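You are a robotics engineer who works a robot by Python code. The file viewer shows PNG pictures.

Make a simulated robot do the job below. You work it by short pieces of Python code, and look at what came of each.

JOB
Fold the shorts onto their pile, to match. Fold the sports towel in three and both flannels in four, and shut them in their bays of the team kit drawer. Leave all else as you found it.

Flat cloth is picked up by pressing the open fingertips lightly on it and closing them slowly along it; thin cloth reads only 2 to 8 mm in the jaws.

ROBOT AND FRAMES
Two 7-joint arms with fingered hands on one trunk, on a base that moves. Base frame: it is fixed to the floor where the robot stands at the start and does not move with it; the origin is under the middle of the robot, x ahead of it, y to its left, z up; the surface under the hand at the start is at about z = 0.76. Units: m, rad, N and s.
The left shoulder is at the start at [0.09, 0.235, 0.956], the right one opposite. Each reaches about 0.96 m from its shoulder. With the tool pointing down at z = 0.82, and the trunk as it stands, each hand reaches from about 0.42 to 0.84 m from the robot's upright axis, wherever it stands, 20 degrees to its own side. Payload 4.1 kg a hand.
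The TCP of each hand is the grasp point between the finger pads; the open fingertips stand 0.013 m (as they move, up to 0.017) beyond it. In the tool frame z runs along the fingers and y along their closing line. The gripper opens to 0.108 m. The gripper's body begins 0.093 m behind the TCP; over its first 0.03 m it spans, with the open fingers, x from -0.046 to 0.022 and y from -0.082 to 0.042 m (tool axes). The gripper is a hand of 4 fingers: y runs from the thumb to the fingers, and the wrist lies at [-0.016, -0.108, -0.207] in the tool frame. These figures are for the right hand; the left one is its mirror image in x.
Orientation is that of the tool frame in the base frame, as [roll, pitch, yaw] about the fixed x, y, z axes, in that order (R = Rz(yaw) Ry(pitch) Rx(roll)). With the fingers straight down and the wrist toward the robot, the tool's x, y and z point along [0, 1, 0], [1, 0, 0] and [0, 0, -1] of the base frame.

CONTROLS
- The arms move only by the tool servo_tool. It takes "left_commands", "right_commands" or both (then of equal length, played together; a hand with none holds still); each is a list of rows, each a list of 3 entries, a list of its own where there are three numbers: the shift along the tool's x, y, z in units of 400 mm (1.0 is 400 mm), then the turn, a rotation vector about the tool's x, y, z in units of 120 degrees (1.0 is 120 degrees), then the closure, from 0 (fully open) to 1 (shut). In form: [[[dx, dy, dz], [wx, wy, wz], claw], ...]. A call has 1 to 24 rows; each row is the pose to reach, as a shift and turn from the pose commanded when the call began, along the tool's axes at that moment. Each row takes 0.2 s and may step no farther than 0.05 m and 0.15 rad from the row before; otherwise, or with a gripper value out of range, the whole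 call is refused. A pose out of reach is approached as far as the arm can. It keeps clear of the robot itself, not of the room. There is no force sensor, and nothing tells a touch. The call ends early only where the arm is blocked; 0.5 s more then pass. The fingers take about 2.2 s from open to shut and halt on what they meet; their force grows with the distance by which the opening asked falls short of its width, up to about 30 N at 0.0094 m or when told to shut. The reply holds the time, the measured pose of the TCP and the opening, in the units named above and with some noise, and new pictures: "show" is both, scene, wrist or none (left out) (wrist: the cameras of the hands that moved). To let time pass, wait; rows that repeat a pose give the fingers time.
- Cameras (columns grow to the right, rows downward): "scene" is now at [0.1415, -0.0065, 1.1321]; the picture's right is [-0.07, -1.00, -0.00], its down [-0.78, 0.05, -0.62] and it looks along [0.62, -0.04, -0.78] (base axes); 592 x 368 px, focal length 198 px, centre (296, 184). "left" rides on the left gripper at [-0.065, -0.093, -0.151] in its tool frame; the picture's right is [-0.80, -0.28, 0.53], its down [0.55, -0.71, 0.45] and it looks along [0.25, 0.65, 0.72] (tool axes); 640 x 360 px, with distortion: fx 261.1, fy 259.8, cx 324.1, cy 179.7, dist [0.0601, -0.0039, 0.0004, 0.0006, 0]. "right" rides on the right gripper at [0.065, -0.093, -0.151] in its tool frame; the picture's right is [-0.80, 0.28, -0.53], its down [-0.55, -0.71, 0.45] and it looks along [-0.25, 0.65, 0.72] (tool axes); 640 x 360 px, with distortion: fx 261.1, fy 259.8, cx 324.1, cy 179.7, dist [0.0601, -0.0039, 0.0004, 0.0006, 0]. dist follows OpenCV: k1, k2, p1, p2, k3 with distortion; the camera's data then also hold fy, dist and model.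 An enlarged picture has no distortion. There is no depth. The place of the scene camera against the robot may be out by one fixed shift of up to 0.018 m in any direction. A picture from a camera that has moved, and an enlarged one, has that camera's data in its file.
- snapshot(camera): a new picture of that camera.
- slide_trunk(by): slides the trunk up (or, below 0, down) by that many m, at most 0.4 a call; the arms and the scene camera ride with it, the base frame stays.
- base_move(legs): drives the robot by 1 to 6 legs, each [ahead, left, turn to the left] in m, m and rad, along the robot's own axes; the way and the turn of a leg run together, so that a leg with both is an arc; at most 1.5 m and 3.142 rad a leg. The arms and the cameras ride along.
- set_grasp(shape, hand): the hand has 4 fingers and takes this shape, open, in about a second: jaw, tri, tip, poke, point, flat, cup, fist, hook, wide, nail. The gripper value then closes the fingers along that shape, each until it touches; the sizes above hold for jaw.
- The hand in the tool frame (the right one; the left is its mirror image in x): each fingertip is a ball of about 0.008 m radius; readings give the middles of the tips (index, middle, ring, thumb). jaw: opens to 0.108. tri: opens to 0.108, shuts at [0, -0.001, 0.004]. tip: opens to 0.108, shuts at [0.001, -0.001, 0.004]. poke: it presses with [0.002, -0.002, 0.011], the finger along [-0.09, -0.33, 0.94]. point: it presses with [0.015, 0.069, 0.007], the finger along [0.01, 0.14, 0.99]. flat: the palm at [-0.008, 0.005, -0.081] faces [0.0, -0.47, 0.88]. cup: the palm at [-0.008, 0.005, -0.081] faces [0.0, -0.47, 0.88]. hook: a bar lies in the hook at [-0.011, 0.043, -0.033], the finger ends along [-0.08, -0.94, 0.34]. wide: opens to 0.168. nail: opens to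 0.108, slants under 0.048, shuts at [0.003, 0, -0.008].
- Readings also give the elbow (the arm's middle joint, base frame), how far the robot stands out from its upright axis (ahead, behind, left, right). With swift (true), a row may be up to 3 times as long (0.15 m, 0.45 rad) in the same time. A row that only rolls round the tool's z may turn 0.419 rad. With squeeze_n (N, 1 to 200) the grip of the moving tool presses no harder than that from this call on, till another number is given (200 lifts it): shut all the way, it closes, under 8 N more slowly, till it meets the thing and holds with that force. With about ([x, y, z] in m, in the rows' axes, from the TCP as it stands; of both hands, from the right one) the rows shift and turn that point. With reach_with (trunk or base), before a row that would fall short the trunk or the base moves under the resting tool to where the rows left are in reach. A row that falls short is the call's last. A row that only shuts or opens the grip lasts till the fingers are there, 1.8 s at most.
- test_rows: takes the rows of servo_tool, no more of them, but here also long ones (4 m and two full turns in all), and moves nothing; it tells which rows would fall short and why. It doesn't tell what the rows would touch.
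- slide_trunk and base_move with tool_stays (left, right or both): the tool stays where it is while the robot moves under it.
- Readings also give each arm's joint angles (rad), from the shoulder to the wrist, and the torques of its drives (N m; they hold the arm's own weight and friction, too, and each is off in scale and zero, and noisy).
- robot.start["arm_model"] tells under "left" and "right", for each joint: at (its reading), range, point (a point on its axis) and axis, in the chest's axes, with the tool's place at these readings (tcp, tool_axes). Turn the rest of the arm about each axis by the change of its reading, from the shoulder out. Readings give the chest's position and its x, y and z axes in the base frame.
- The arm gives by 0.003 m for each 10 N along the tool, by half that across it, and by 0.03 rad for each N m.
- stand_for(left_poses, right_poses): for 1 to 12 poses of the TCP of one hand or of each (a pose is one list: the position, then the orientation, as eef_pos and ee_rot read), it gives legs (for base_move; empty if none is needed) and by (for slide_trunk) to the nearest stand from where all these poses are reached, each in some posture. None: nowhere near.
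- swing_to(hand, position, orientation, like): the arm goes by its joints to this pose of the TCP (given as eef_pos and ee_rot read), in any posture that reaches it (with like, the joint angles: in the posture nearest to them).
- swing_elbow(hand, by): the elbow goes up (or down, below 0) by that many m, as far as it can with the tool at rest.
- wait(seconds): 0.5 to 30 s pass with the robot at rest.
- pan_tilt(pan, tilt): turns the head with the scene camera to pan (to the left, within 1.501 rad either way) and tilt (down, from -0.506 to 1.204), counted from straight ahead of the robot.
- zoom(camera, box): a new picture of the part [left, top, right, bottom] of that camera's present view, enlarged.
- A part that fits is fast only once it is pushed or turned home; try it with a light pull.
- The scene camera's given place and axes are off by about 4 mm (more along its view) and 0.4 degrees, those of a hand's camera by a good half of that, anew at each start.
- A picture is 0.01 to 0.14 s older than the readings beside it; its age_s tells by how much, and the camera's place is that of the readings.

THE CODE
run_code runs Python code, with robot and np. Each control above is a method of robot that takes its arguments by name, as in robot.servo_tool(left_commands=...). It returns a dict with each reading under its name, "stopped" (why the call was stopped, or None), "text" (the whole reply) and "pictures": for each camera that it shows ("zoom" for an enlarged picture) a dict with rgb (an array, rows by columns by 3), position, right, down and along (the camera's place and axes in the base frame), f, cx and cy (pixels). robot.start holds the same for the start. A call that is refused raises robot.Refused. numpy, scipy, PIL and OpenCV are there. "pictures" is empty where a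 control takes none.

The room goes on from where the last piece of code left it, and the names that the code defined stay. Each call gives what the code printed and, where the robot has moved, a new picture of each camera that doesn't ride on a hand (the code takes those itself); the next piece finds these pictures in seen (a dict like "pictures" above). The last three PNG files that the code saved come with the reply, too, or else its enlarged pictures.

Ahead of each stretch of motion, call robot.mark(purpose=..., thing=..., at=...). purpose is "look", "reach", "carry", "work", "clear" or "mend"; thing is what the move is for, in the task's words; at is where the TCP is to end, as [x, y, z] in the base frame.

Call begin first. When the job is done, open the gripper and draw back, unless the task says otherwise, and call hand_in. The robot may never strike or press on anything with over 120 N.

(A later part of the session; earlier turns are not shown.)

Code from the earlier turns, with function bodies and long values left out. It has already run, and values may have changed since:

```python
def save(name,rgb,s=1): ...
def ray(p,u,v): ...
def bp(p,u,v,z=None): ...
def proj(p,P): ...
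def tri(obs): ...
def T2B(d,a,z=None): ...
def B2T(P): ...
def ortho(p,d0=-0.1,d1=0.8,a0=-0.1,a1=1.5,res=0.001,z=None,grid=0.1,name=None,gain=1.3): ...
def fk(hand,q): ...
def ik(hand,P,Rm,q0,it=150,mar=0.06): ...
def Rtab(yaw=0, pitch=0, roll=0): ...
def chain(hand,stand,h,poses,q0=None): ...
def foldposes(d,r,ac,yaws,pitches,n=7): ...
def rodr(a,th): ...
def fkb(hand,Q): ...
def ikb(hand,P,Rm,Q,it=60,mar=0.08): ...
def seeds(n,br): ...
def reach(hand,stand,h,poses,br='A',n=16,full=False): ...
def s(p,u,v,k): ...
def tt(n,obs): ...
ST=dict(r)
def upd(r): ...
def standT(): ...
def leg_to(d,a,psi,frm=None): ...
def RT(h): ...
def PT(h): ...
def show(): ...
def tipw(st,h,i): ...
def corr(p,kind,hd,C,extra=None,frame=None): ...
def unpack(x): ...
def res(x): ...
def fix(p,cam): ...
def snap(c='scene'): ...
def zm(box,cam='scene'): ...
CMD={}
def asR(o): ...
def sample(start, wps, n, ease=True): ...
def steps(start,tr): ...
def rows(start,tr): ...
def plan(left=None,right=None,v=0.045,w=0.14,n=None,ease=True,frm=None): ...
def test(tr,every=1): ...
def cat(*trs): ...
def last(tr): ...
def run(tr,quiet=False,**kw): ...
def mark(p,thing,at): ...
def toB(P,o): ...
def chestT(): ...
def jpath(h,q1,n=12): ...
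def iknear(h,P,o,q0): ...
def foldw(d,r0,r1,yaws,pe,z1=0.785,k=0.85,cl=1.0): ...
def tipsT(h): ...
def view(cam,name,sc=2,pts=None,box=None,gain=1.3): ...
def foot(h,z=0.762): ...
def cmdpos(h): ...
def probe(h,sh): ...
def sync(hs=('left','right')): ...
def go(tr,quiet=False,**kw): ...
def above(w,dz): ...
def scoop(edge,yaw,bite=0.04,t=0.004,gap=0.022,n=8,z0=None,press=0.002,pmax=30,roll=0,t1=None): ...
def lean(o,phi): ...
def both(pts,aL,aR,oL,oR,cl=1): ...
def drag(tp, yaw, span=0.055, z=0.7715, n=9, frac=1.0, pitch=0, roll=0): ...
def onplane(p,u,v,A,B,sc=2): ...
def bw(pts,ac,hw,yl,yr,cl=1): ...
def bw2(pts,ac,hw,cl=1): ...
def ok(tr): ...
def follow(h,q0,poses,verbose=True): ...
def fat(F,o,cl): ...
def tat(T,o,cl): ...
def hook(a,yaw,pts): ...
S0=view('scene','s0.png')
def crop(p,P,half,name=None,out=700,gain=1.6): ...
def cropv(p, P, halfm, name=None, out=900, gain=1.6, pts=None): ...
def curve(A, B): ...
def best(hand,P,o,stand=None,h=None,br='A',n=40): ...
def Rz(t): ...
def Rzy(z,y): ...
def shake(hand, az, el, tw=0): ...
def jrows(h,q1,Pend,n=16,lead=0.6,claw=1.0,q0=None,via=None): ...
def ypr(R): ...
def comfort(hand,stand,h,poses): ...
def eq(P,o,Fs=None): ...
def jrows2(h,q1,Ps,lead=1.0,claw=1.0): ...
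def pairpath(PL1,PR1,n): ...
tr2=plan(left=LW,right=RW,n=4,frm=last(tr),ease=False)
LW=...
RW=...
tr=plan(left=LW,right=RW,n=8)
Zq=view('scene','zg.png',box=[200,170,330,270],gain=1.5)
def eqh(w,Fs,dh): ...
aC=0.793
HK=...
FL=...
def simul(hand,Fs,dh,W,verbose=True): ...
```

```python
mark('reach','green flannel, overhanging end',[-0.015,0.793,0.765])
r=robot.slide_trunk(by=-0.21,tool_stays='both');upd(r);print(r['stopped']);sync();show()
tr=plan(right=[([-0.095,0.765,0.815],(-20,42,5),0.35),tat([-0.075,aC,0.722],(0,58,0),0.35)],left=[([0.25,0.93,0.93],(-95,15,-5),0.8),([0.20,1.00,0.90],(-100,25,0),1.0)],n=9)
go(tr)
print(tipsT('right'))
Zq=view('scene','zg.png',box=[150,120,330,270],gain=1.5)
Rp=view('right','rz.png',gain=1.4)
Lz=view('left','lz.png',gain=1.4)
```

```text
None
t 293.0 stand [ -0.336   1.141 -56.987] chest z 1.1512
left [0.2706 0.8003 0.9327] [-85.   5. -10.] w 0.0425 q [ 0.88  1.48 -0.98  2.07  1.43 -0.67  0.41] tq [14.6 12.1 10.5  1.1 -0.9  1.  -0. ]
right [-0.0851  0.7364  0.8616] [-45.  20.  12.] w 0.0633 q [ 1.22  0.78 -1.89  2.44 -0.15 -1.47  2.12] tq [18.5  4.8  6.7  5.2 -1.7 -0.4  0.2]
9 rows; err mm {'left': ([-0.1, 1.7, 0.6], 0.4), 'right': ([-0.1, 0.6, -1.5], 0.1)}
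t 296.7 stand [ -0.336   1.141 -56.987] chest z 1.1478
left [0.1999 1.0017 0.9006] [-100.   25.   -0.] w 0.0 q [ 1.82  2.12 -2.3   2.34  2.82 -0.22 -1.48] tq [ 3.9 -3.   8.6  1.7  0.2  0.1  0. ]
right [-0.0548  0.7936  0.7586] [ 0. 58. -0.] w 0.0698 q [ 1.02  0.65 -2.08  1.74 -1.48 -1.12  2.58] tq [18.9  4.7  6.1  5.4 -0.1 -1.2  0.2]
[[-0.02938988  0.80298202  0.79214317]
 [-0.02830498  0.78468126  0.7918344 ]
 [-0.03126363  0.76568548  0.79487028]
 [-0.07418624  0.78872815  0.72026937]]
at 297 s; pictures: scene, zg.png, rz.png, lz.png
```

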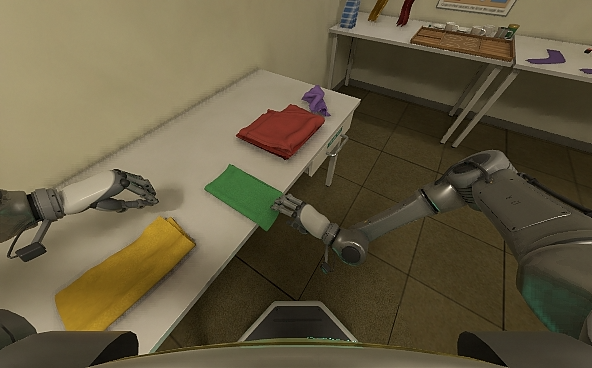

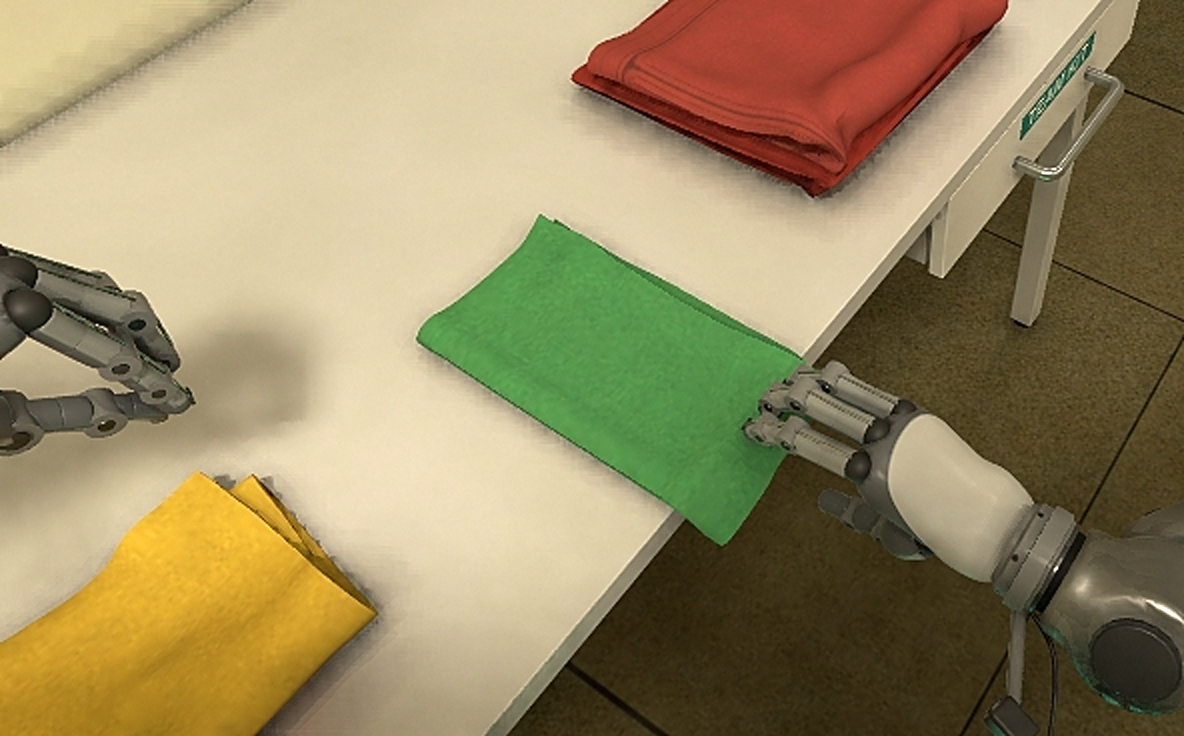

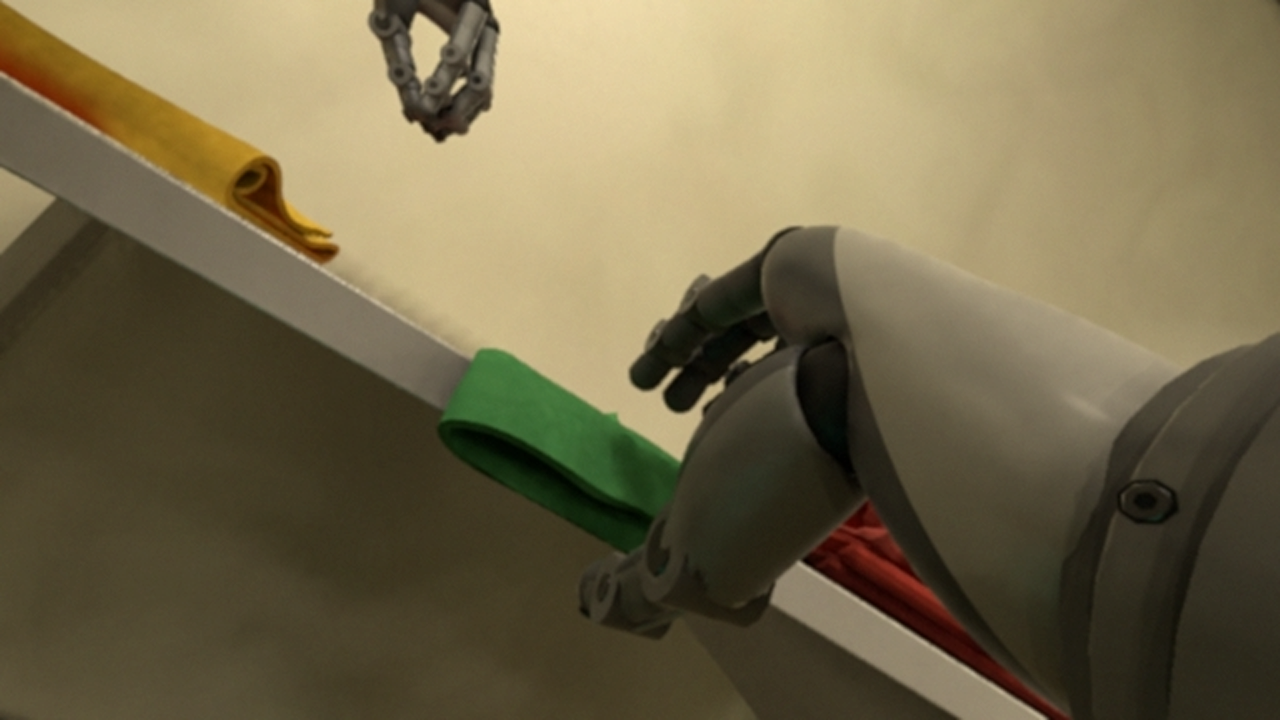

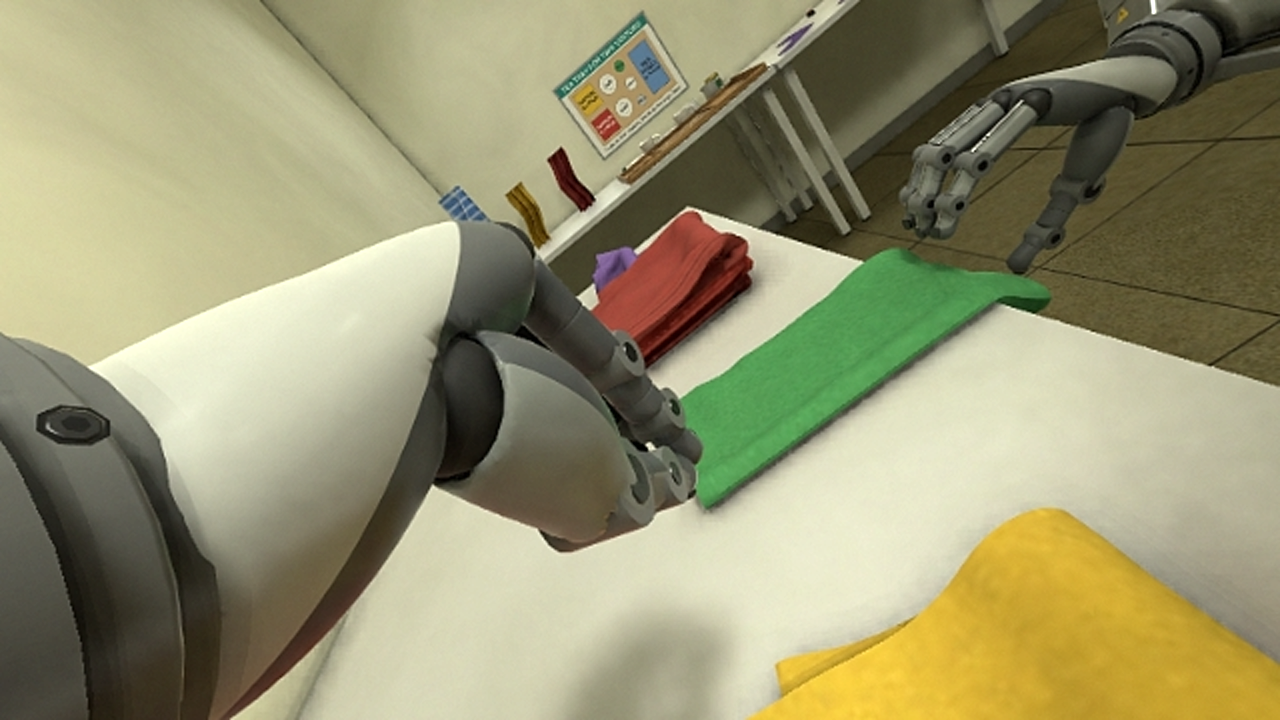

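```python
tt('foldend',[s(Rp,438,428,2),s(Zq,722,546,2),s(Lz,1050,298,2)])
def bpd(p,u,v,d):
    o=B2T(np.array(p['position']));q=B2T(np.array(p['position'])+ray(p,u,v));return o+(q-o)*(d-o[0])/(q[0]-o[0])
for x in [(470,462),(550,510),(628,553),(520,440),(600,495)]: print(x,np.round(bpd(*s(Rp,*x,2),-0.034),4))
for x in [(470,360),(443,408),(0,75),(0,165)]: print('table',x,np.round(bpd(*s(Rp,*x,2),-0.006),4))
tt('thumb',[s(Rp,603,592,2),s(Zq,832,503,2),s(Lz,1019,260,2)])
print([np.round(B2T(bp(*s(Zq,*x,2)))[:2],4).tolist() for x in [(672,512),(806,358),(490,728)]],[np.round(B2T(bp(*s(Lz,*x,2)))[:2],4).tolist() for x in [(1060,322),(1270,383),(850,257)]])
```

```text
foldend [-0.036   0.8582  0.7357] [[np.float64(2.0), np.float64(-1.2)], [np.float64(0.4), np.float64(-1.3)], [np.float64(2.4), np.float64(1.1)]]
(470, 462) [-0.034   0.8431  0.7294]
(550, 510) [-0.034   0.8089  0.7284]
(628, 553) [-0.034   0.7733  0.7288]
(520, 440) [-0.034   0.8326  0.7446]
(600, 495) [-0.034   0.7953  0.7421]
table (470, 360) [-0.006   0.8639  0.7596]
table (443, 408) [-0.006   0.8617  0.7379]
table (0, 75) [-0.006   1.024   0.7602]
table (0, 165) [-0.006   1.0093  0.7367]
thumb [-0.0734  0.7897  0.7227] [[np.float64(2.5), np.float64(-0.5)], [np.float64(-0.5), np.float64(-1.5)], [np.float64(2.4), np.float64(0.6)]]
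[[-0.0032, 0.8646], [-0.0063, 0.7208], [-0.0026, 1.0207]] [[-0.0072, 0.8976], [-0.0077, 0.9888], [-0.0082, 0.6678]]
at 297 s; pictures: none, as the robot has not moved
```

```python
aC=0.796
W=[w+(t,) for w,t in zip(hook(aC,0,[(-0.048,0.708,0.35,61),(-0.0205,0.709,0.35,62),(-0.0215,0.735,0.5,62),(-0.023,0.752,0.72,62)]),[0.27,0.52,0.76,1.0])]
tr=plan(right=W,n=10)
go(tr)
print(tipsT('right'))
Zq=view('scene','zg.png',box=[220,165,330,250],gain=1.5)
Rp=view('right','rz.png',box=[180,140,420,320],gain=1.7)
Lz=view('left','lz.png',box=[380,70,580,190],gain=1.4)
```

```text
10 rows; err mm {'right': ([0.4, -0.5, 0.7], 0.3)}
t 299.2 stand [ -0.336   1.141 -56.987] chest z 1.1487
left [0.1999 1.0017 0.9005] [-100.   25.   -0.] w 0.0 q [ 1.82  2.12 -2.3   2.34  2.82 -0.22 -1.48] tq [ 4.5 -2.7  8.2  1.6  0.3  0.1  0. ]
right [-0.0144  0.7955  0.7745] [-0. 62.  0.] w 0.0357 q [ 1.03  0.58 -2.02  1.67 -1.48 -1.12  2.61] tq [19.5  3.9  6.5  5.1 -0.  -1.1  0.2]
[[-5.27430465e-05  8.03330462e-01  7.92572715e-01]
 [ 4.60151053e-04  7.85229658e-01  7.93535952e-01]
 [-3.06920935e-03  7.68706198e-01  7.95863800e-01]
 [-2.38550300e-02  7.92548032e-01  7.50181674e-01]]
at 299 s; pictures: scene, zg.png, rz.png, lz.png
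```

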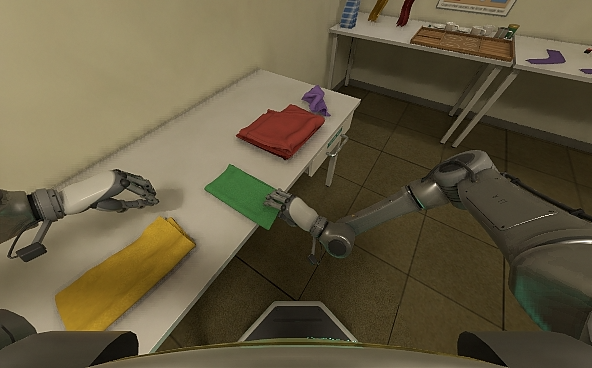

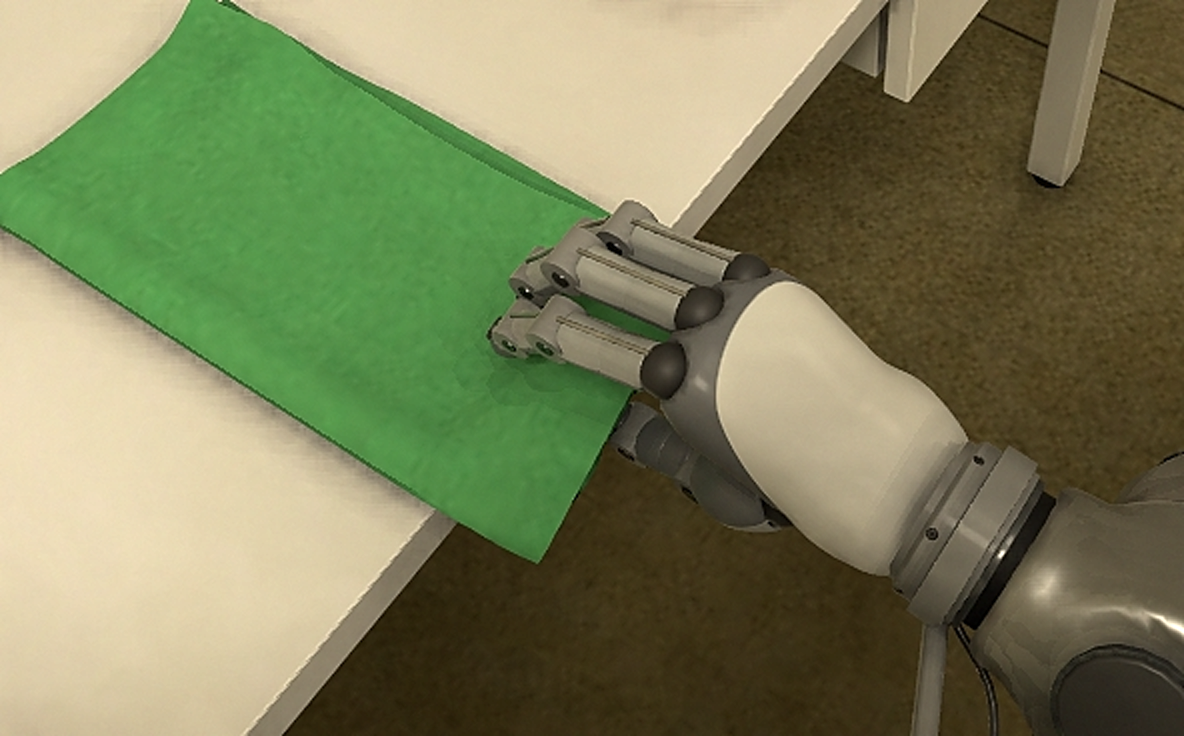

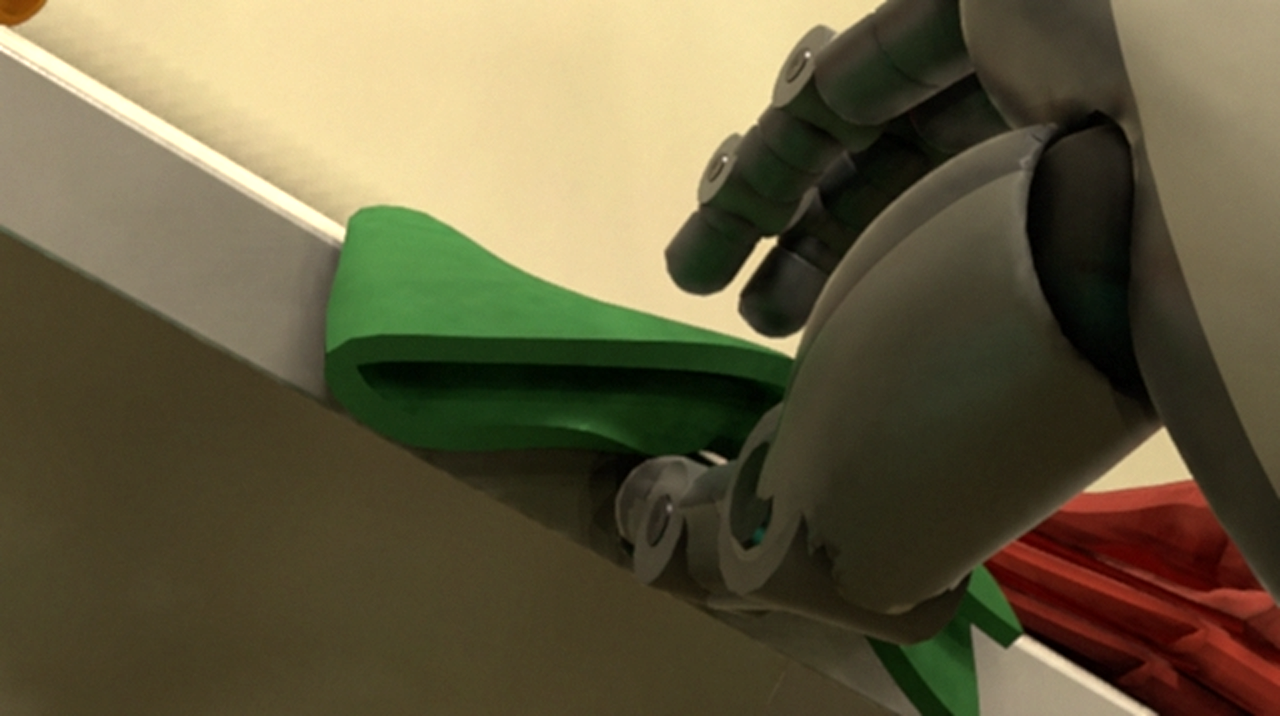

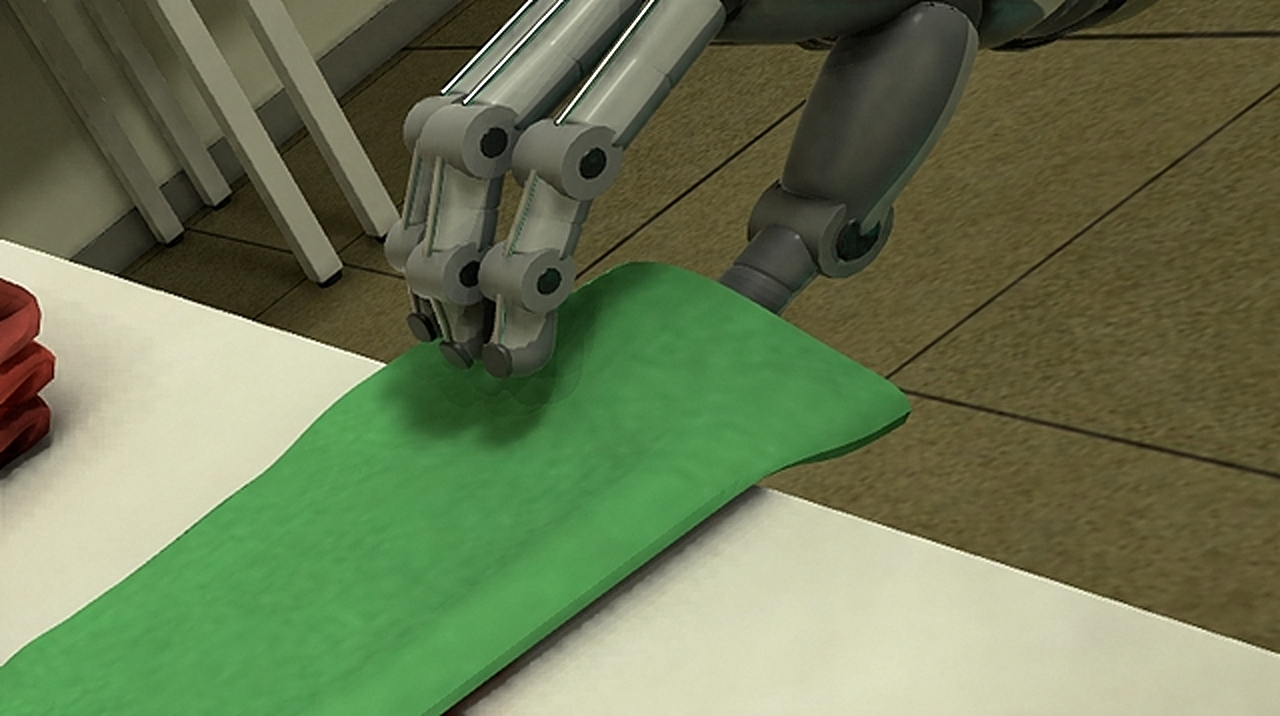

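```python
W=[w+(t,) for w,t in zip(hook(aC,0,[(-0.021,0.755,0.9,60),(-0.0205,0.757,1.0,57)]),[0.55,1.0])]
tr=plan(right=W,n=4,ease=False);tr['right']+=[tr['right'][-1]]
go(tr,quiet=True)
print(ST['right_gripper_width'])
mark('work','green flannel, fold in four',[0.205,0.795,0.795])
tr=plan(right=[([-0.006,aC,0.805],(0,48,0),1.0),([0.03,aC,0.85],(0,30,0),1.0),([0.075,aC,0.872],(0,12,0),1.0)],n=9)
go(tr)
Zq=view('scene','zg.png',box=[190,120,330,230],gain=1.5)
Rp=view('right','rz.png',gain=1.5)
Lz=view('left','lz.png',box=[320,20,600,280],gain=1.4)
```

```text
0.0
9 rows; err mm {'right': ([1.0, -0.3, -0.4], 0.3)}
t 303.8 stand [ -0.336   1.141 -56.987] chest z 1.1502
left [0.1986 1.0007 0.9007] [-100.   25.   -0.] w 0.0 q [ 1.83  2.11 -2.31  2.34  2.82 -0.21 -1.49] tq [ 3.9 -3.   8.4  1.1  0.4  0.1 -0. ]
right [0.076  0.7957 0.8716] [ 0. 12.  0.] w 0.0 q [ 1.82  0.46 -2.13  1.97  0.   -0.56  2.11] tq [23.7  6.4  7.4  0.6 -0.4 -0.4  0.2]
at 304 s; pictures: scene, zg.png, rz.png, lz.png
```

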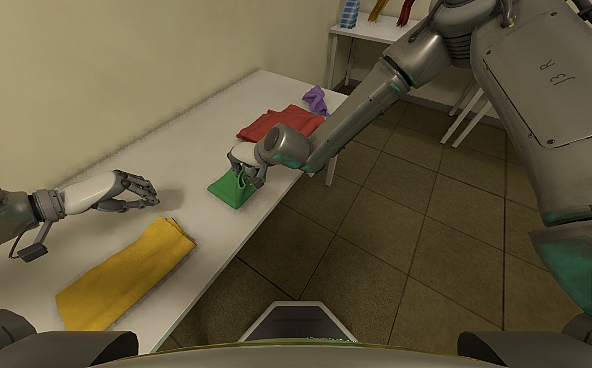

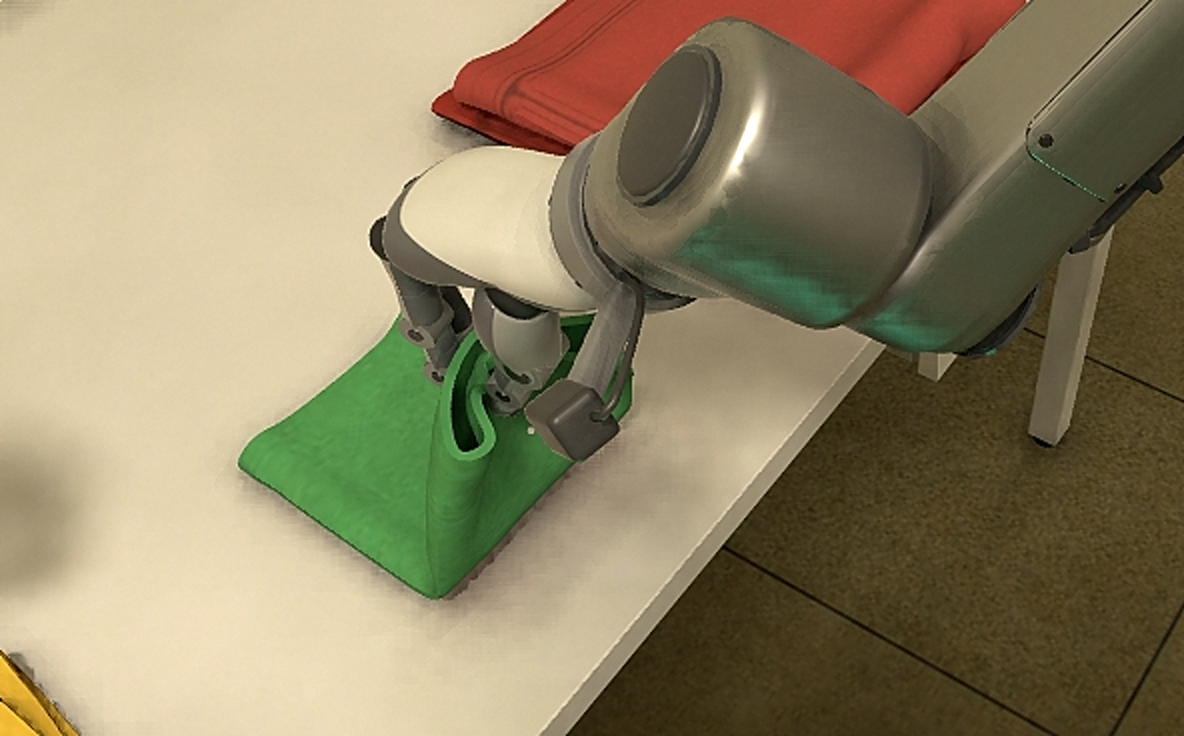

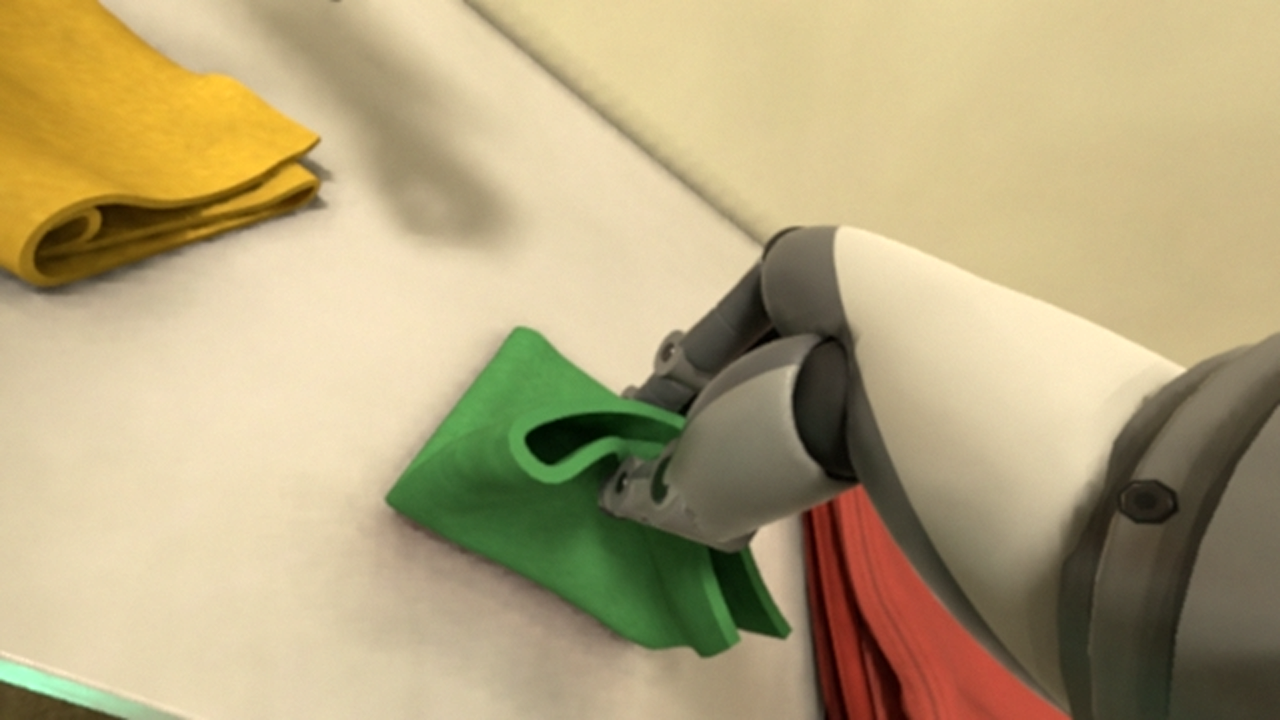

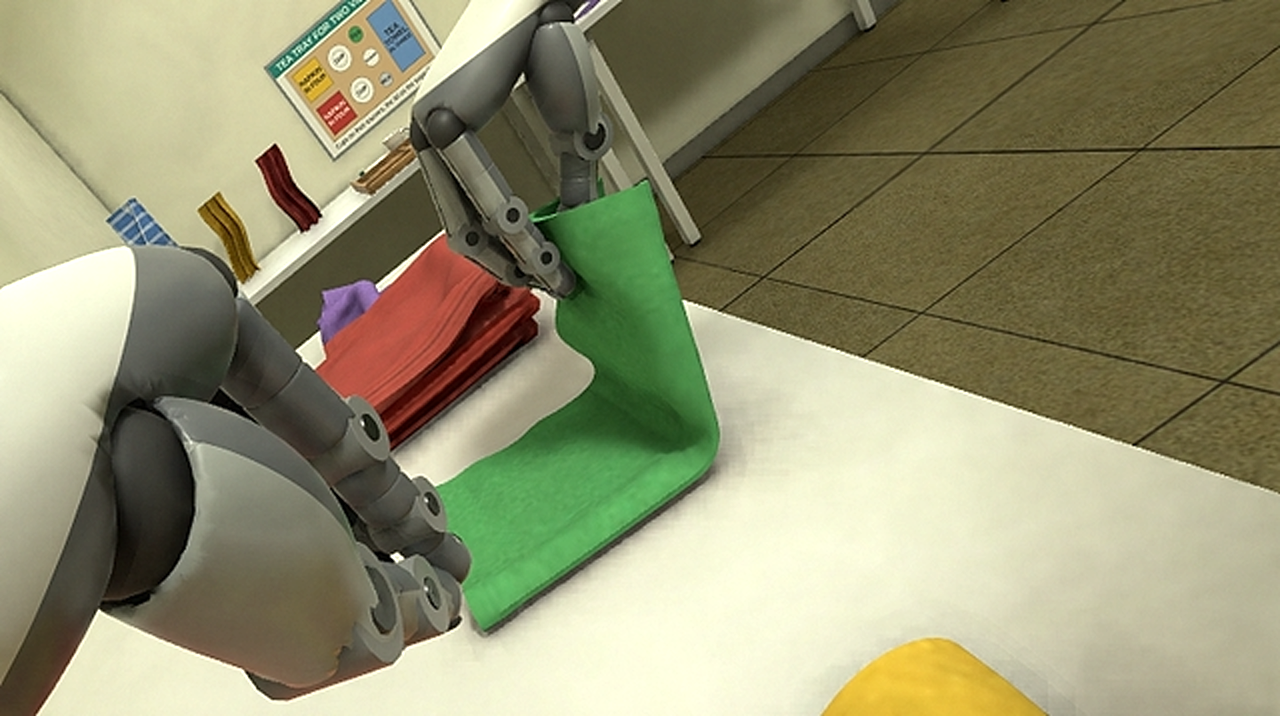

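```python
tt('kink',[s(Rp,387,498,2),s(Zq,435,598,2),s(Lz,716,462,2)])
tt('farend',[s(Rp,514,330,2),s(Zq,238,463,2),s(Lz,482,628,2)])
tt('topfold',[s(Rp,535,478,2),s(Zq,468,458,2),s(Lz,648,182,2)])
tt('topfree',[s(Rp,790,630,2),s(Zq,598,316,2)])
print(np.round(B2T(bp(*s(Rp,640,647,2),z=0.765)),3),np.round(B2T(bp(*s(Zq,631,408,2),z=0.765)),3))
print(tipsT('right'))
```

```text
kink [0.0815 0.8619 0.7689] [[np.float64(-0.2), np.float64(1.0)], [np.float64(-1.0), np.float64(-0.9)], [np.float64(0.8), np.float64(0.1)]]
farend [0.2204 0.8586 0.7707] [[np.float64(0.3), np.float64(-0.6)], [np.float64(0.6), np.float64(0.0)], [np.float64(0.5), np.float64(0.3)]]
topfold [0.0374 0.839  0.8929] [[np.float64(-6.4), np.float64(-4.8)], [np.float64(4.3), np.float64(-2.7)], [np.float64(-0.6), np.float64(0.7)]]
topfree [0.0241 0.7686 0.9145] [[np.float64(1.8), np.float64(-7.0)], [np.float64(3.0), np.float64(2.4)]]
[0.077 0.72  0.765] [0.075 0.717 0.765]
[[0.08281122 0.80452124 0.86728733]
 [0.08231481 0.78641652 0.86822686]
 [0.0768761  0.76869385 0.87168189]
 [0.06654403 0.79750076 0.86589395]]
at 304 s; pictures: none, as the robot has not moved
```

```python
tr=plan(right=[([0.122,0.793,0.863],(0,-4,0),1.0),([0.162,0.791,0.83],(0,-18,0),1.0),([0.18,0.79,0.798],(0,-27,0),1.0)],n=8)
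go(tr)
Zq=view('scene','zg.png',box=[170,130,310,230],gain=1.5)
Rp=view('right','rz.png',gain=1.5)
Lz=view('left','lz.png',box=[300,100,560,290],gain=1.4)
```

```text
8 rows; err mm {'right': ([0.7, -0.1, 0.6], 0.2)}
t 307.5 stand [ -0.336   1.141 -56.987] chest z 1.1472
left [0.1986 1.0009 0.9005] [-100.   25.   -0.] w 0.0 q [ 1.8   2.11 -2.28  2.35  2.81 -0.21 -1.47] tq [ 5.6 -2.8  7.5  0.3  0.3  0.2 -0. ]
right [0.1807 0.7899 0.7986] [ -0. -27.  -0.] w 0.0 q [ 1.59 -0.09 -1.57  1.01  1.57 -1.11  0.43] tq [24.6  7.4  7.   0.  -1.   0.3  0.2]
at 308 s; pictures: scene, zg.png, rz.png, lz.png
```

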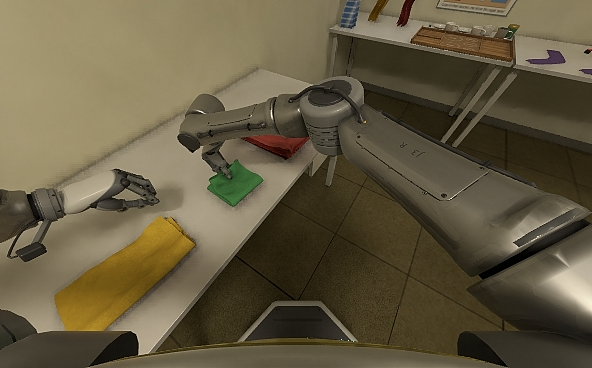

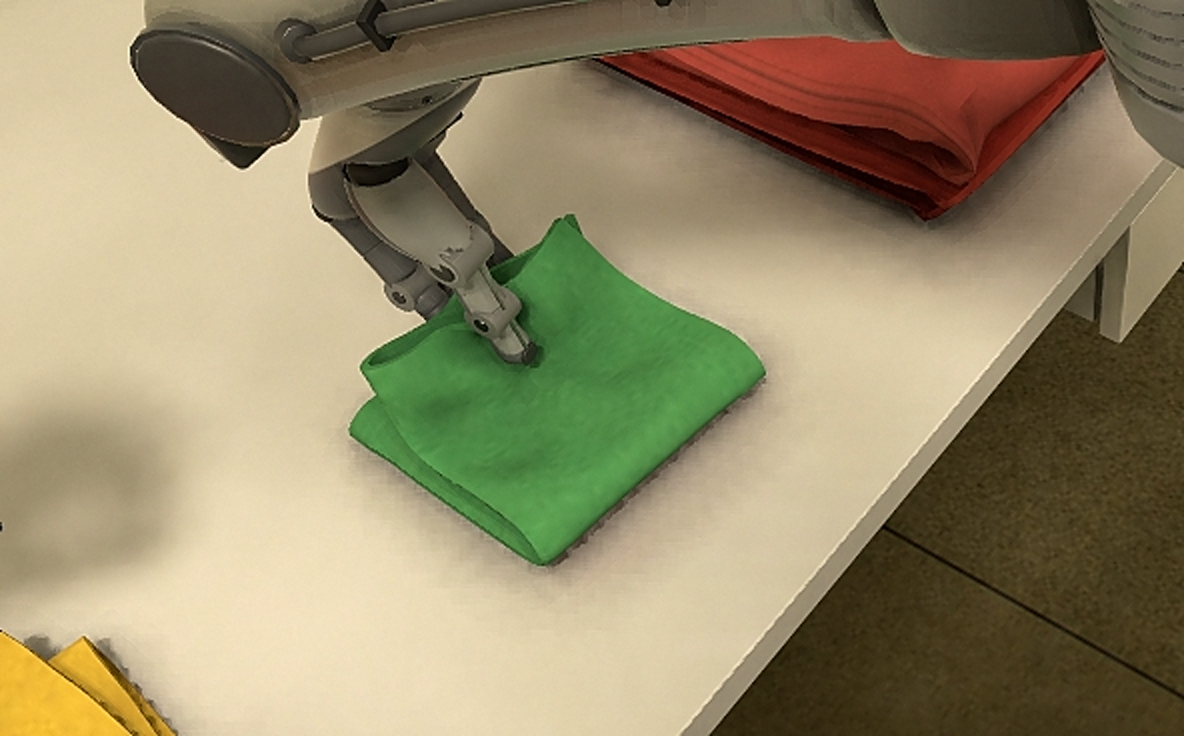

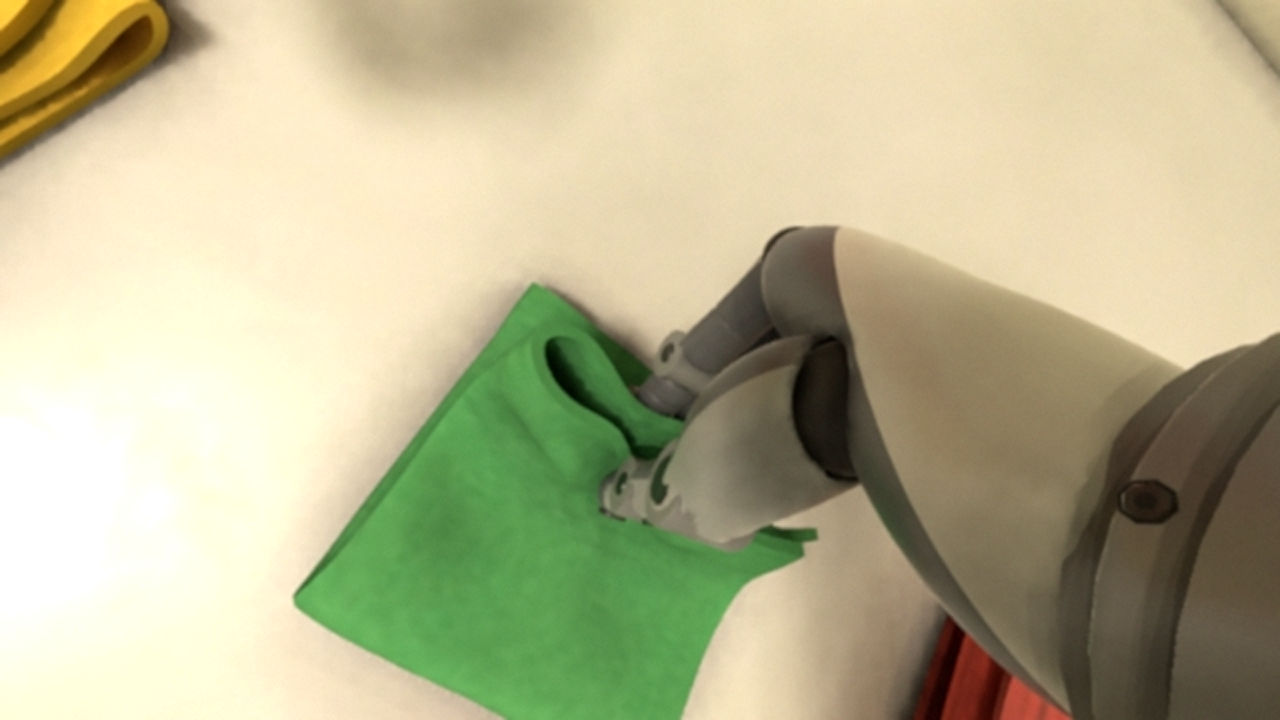

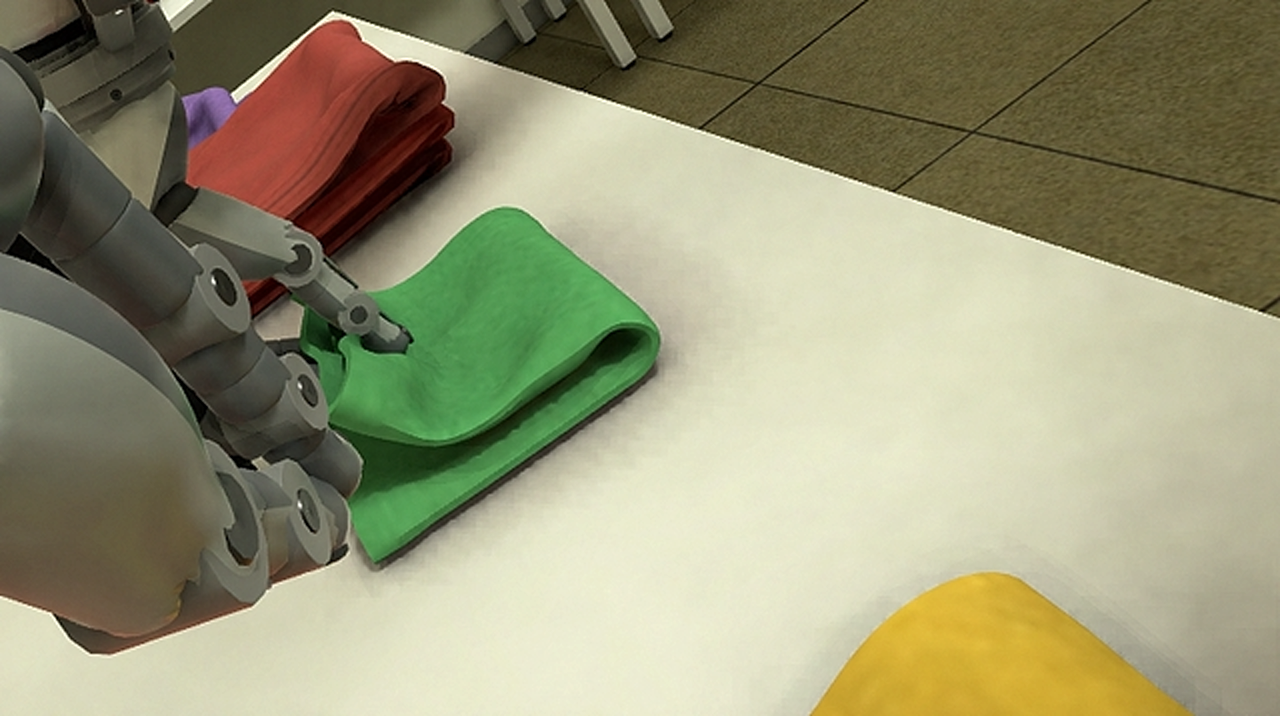

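```python
tt('kink',[s(Rp,294,600,2),s(Zq,540,566,2),s(Lz,659,345,2)])
tt('farend',[s(Rp,535,283,2),s(Zq,349,432,2),s(Lz,375,563,2)])
tt('topfold',[s(Rp,547,335,2),s(Zq,360,366,2),s(Lz,330,418,2)])
tt('topfree',[s(Rp,803,548,2),s(Zq,562,220,2)])
tt('topfree2',[s(Rp,816,534,2),s(Zq,572,214,2)])
tt('dip',[s(Rp,470,395,2),s(Zq,400,440,2),s(Lz,440,443,2)])
print(np.round(B2T(bp(*s(Zq,765,375,2),z=0.77)),3))
```

```text
kink [0.093  0.8613 0.7732] [[np.float64(-2.7), np.float64(-1.2)], [np.float64(1.6), np.float64(-2.6)], [np.float64(1.2), np.float64(1.0)]]
farend [0.2227 0.8566 0.7688] [[np.float64(-2.1), np.float64(0.3)], [np.float64(1.3), np.float64(-1.1)], [np.float64(-1.4), np.float64(1.2)]]
topfold [0.1995 0.8453 0.8223] [[np.float64(-1.0), np.float64(-2.8)], [np.float64(1.6), np.float64(-0.9)], [np.float64(0.7), np.float64(-0.3)]]
topfree [0.1857 0.7339 0.8237] [[np.float64(0.6), np.float64(0.2)], [np.float64(-0.1), np.float64(0.4)]]
topfree2 [0.1938 0.7222 0.8127] [[np.float64(1.0), np.float64(0.3)], [np.float64(-0.1), np.float64(0.7)]]
dip [0.175  0.8546 0.794 ] [[np.float64(-2.1), np.float64(-4.7)], [np.float64(3.8), np.float64(0.2)], [np.float64(-1.5), np.float64(-1.3)]]
[0.078 0.726 0.77 ]
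at 308 s; pictures: none, as the robot has not moved
```

```python
tr=plan(right=[([0.188,0.790,0.794],(0,-26,0),1.0)],n=2)
tr2=plan(right=[tat([0.186,0.790,0.796],(0,-10,0),0.72)],n=4,frm=last(tr),ease=False)
go(cat(tr,tr2),quiet=True)
mark('clear','green flannel',[0.15,0.76,0.92])
tr=plan(right=[([0.224,0.79,0.803],(0,-4,0),0.62,0.35),([0.226,0.785,0.85],(0,2,0),0.6,0.7),([0.18,0.76,0.91],(0,12,0),0.6,1.0)],n=7)
go(tr)
Zq=view('scene','zg.png',box=[170,130,310,230],gain=1.5)
Rp=view('right','rz.png',gain=1.5)
Lz=view('left','lz.png',box=[300,100,560,290],gain=1.4)
```

```text
7 rows; err mm {'right': ([-0.6, -0.0, 2.5], 0.2)}
t 312.0 stand [ -0.336   1.141 -56.987] chest z 1.15
left [0.1999 1.0007 0.9006] [-100.   25.   -0.] w 0.0 q [ 1.83  2.11 -2.32  2.34  2.83 -0.21 -1.49] tq [ 4.6 -3.5  7.9  0.8  0.3  0.2 -0. ]
right [0.1794 0.76   0.9125] [ 0. 12.  0.] w 0.0433 q [ 1.46  0.38 -1.51  1.72  0.71 -0.73  1.04] tq [25.   5.8 10.   1.6 -1.2  0.5  0.2]
at 312 s; pictures: scene, zg.png, rz.png, lz.png
```

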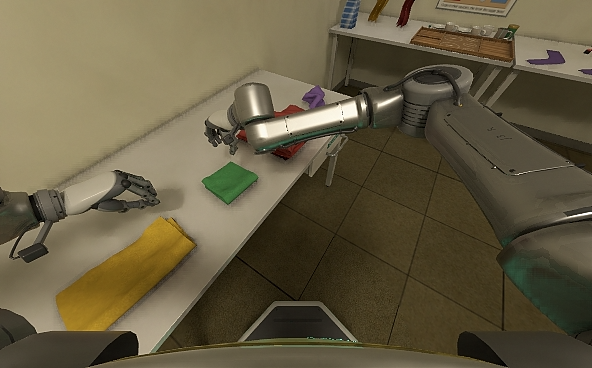

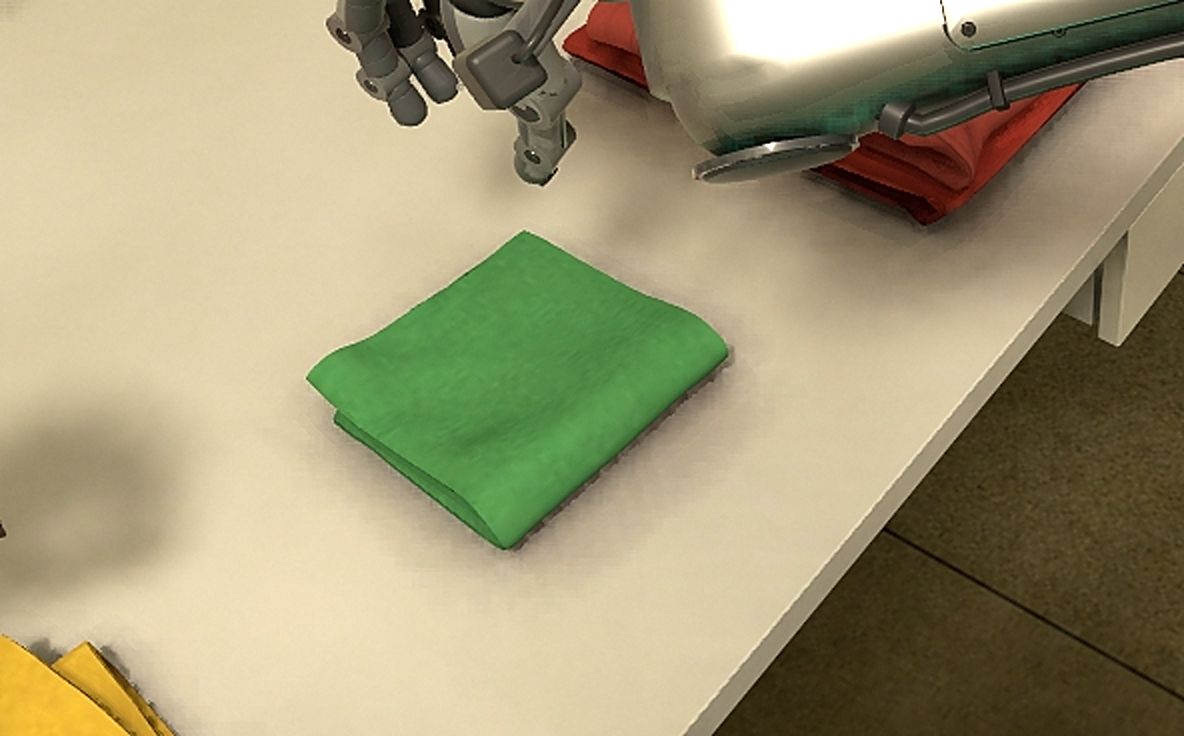

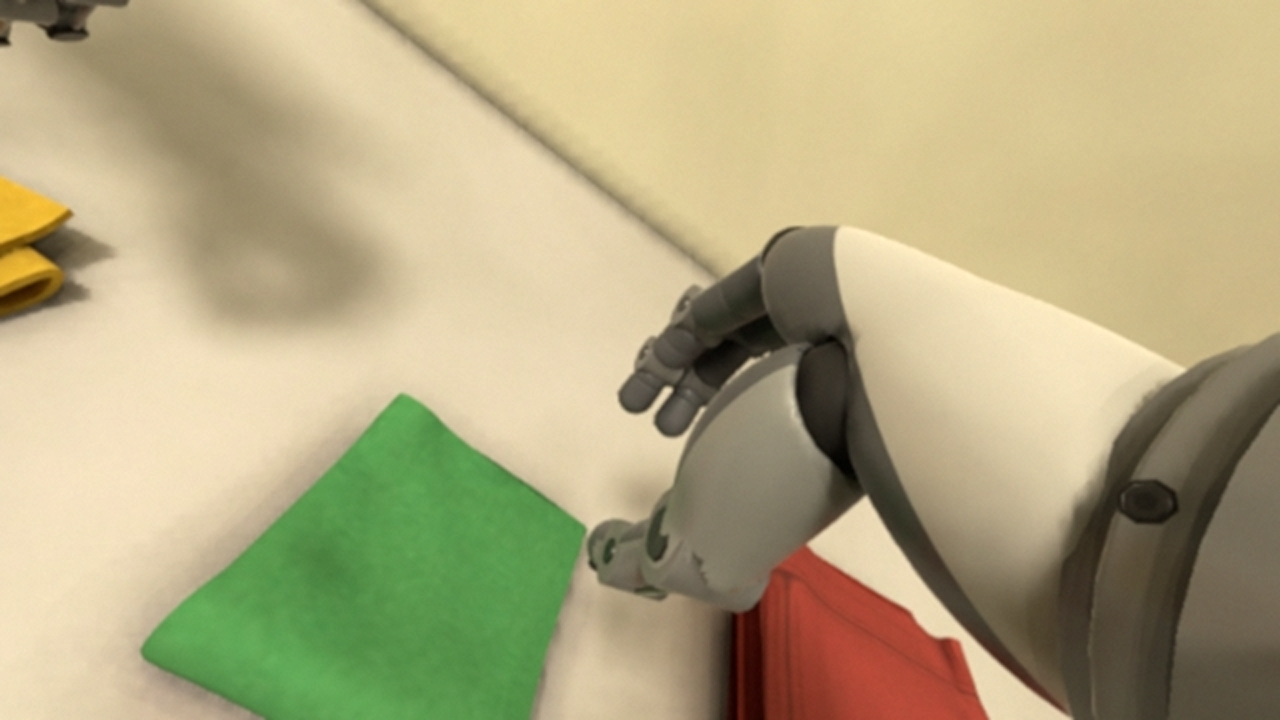

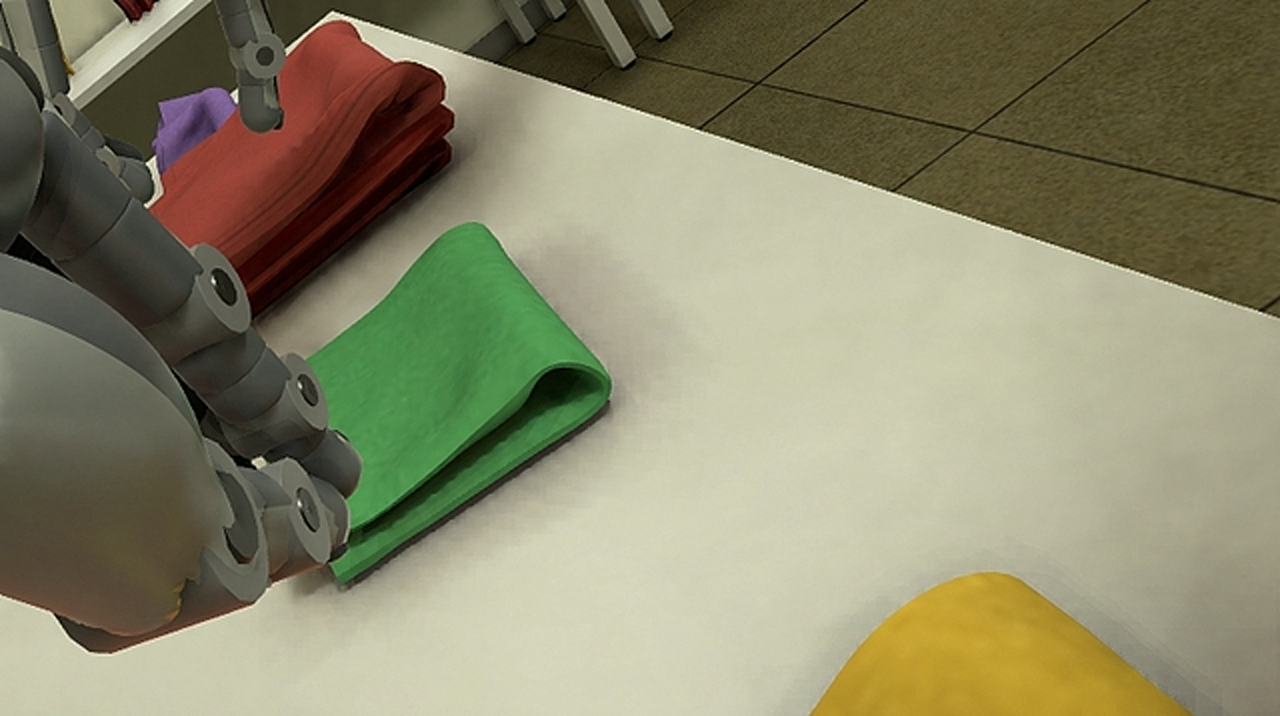

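```python
tt('kink',[s(Rp,143,653,2),s(Zq,505,549,2),s(Lz,610,392,2)])
tt('topfar',[s(Rp,402,394,2),s(Zq,306,377,2)])
tt('topfree',[s(Rp,586,529,2),s(Zq,525,231,2)])
tt('botfar',[s(Lz,343,583,2),s(Zq,334,421,2)])
print(np.round(B2T(bp(*s(Zq,728,355,2),z=0.77)),3))
Zh=view('scene','zh.png',box=[295,115,375,190],gain=1.5)
cH=cropv(S0,[-0.04,0.29,0.68],0.16,'ch.png',gain=1.5)
```

```text
kink [0.1173 0.8615 0.7697] [[np.float64(-3.7), np.float64(1.6)], [np.float64(0.4), np.float64(-2.5)], [np.float64(0.5), np.float64(1.7)]]
topfar [0.2531 0.8505 0.7853] [[np.float64(-0.0), np.float64(0.1)], [np.float64(-0.0), np.float64(-0.0)]]
topfree [0.2458 0.7167 0.7711] [[np.float64(-0.1), np.float64(-0.3)], [np.float64(0.4), np.float64(-0.0)]]
botfar [0.2356 0.8563 0.77  ] [[np.float64(0.3), np.float64(0.1)], [np.float64(-0.1), np.float64(-0.2)]]
[0.103 0.724 0.77 ]
at 312 s; pictures: zh.png, ch.png
```

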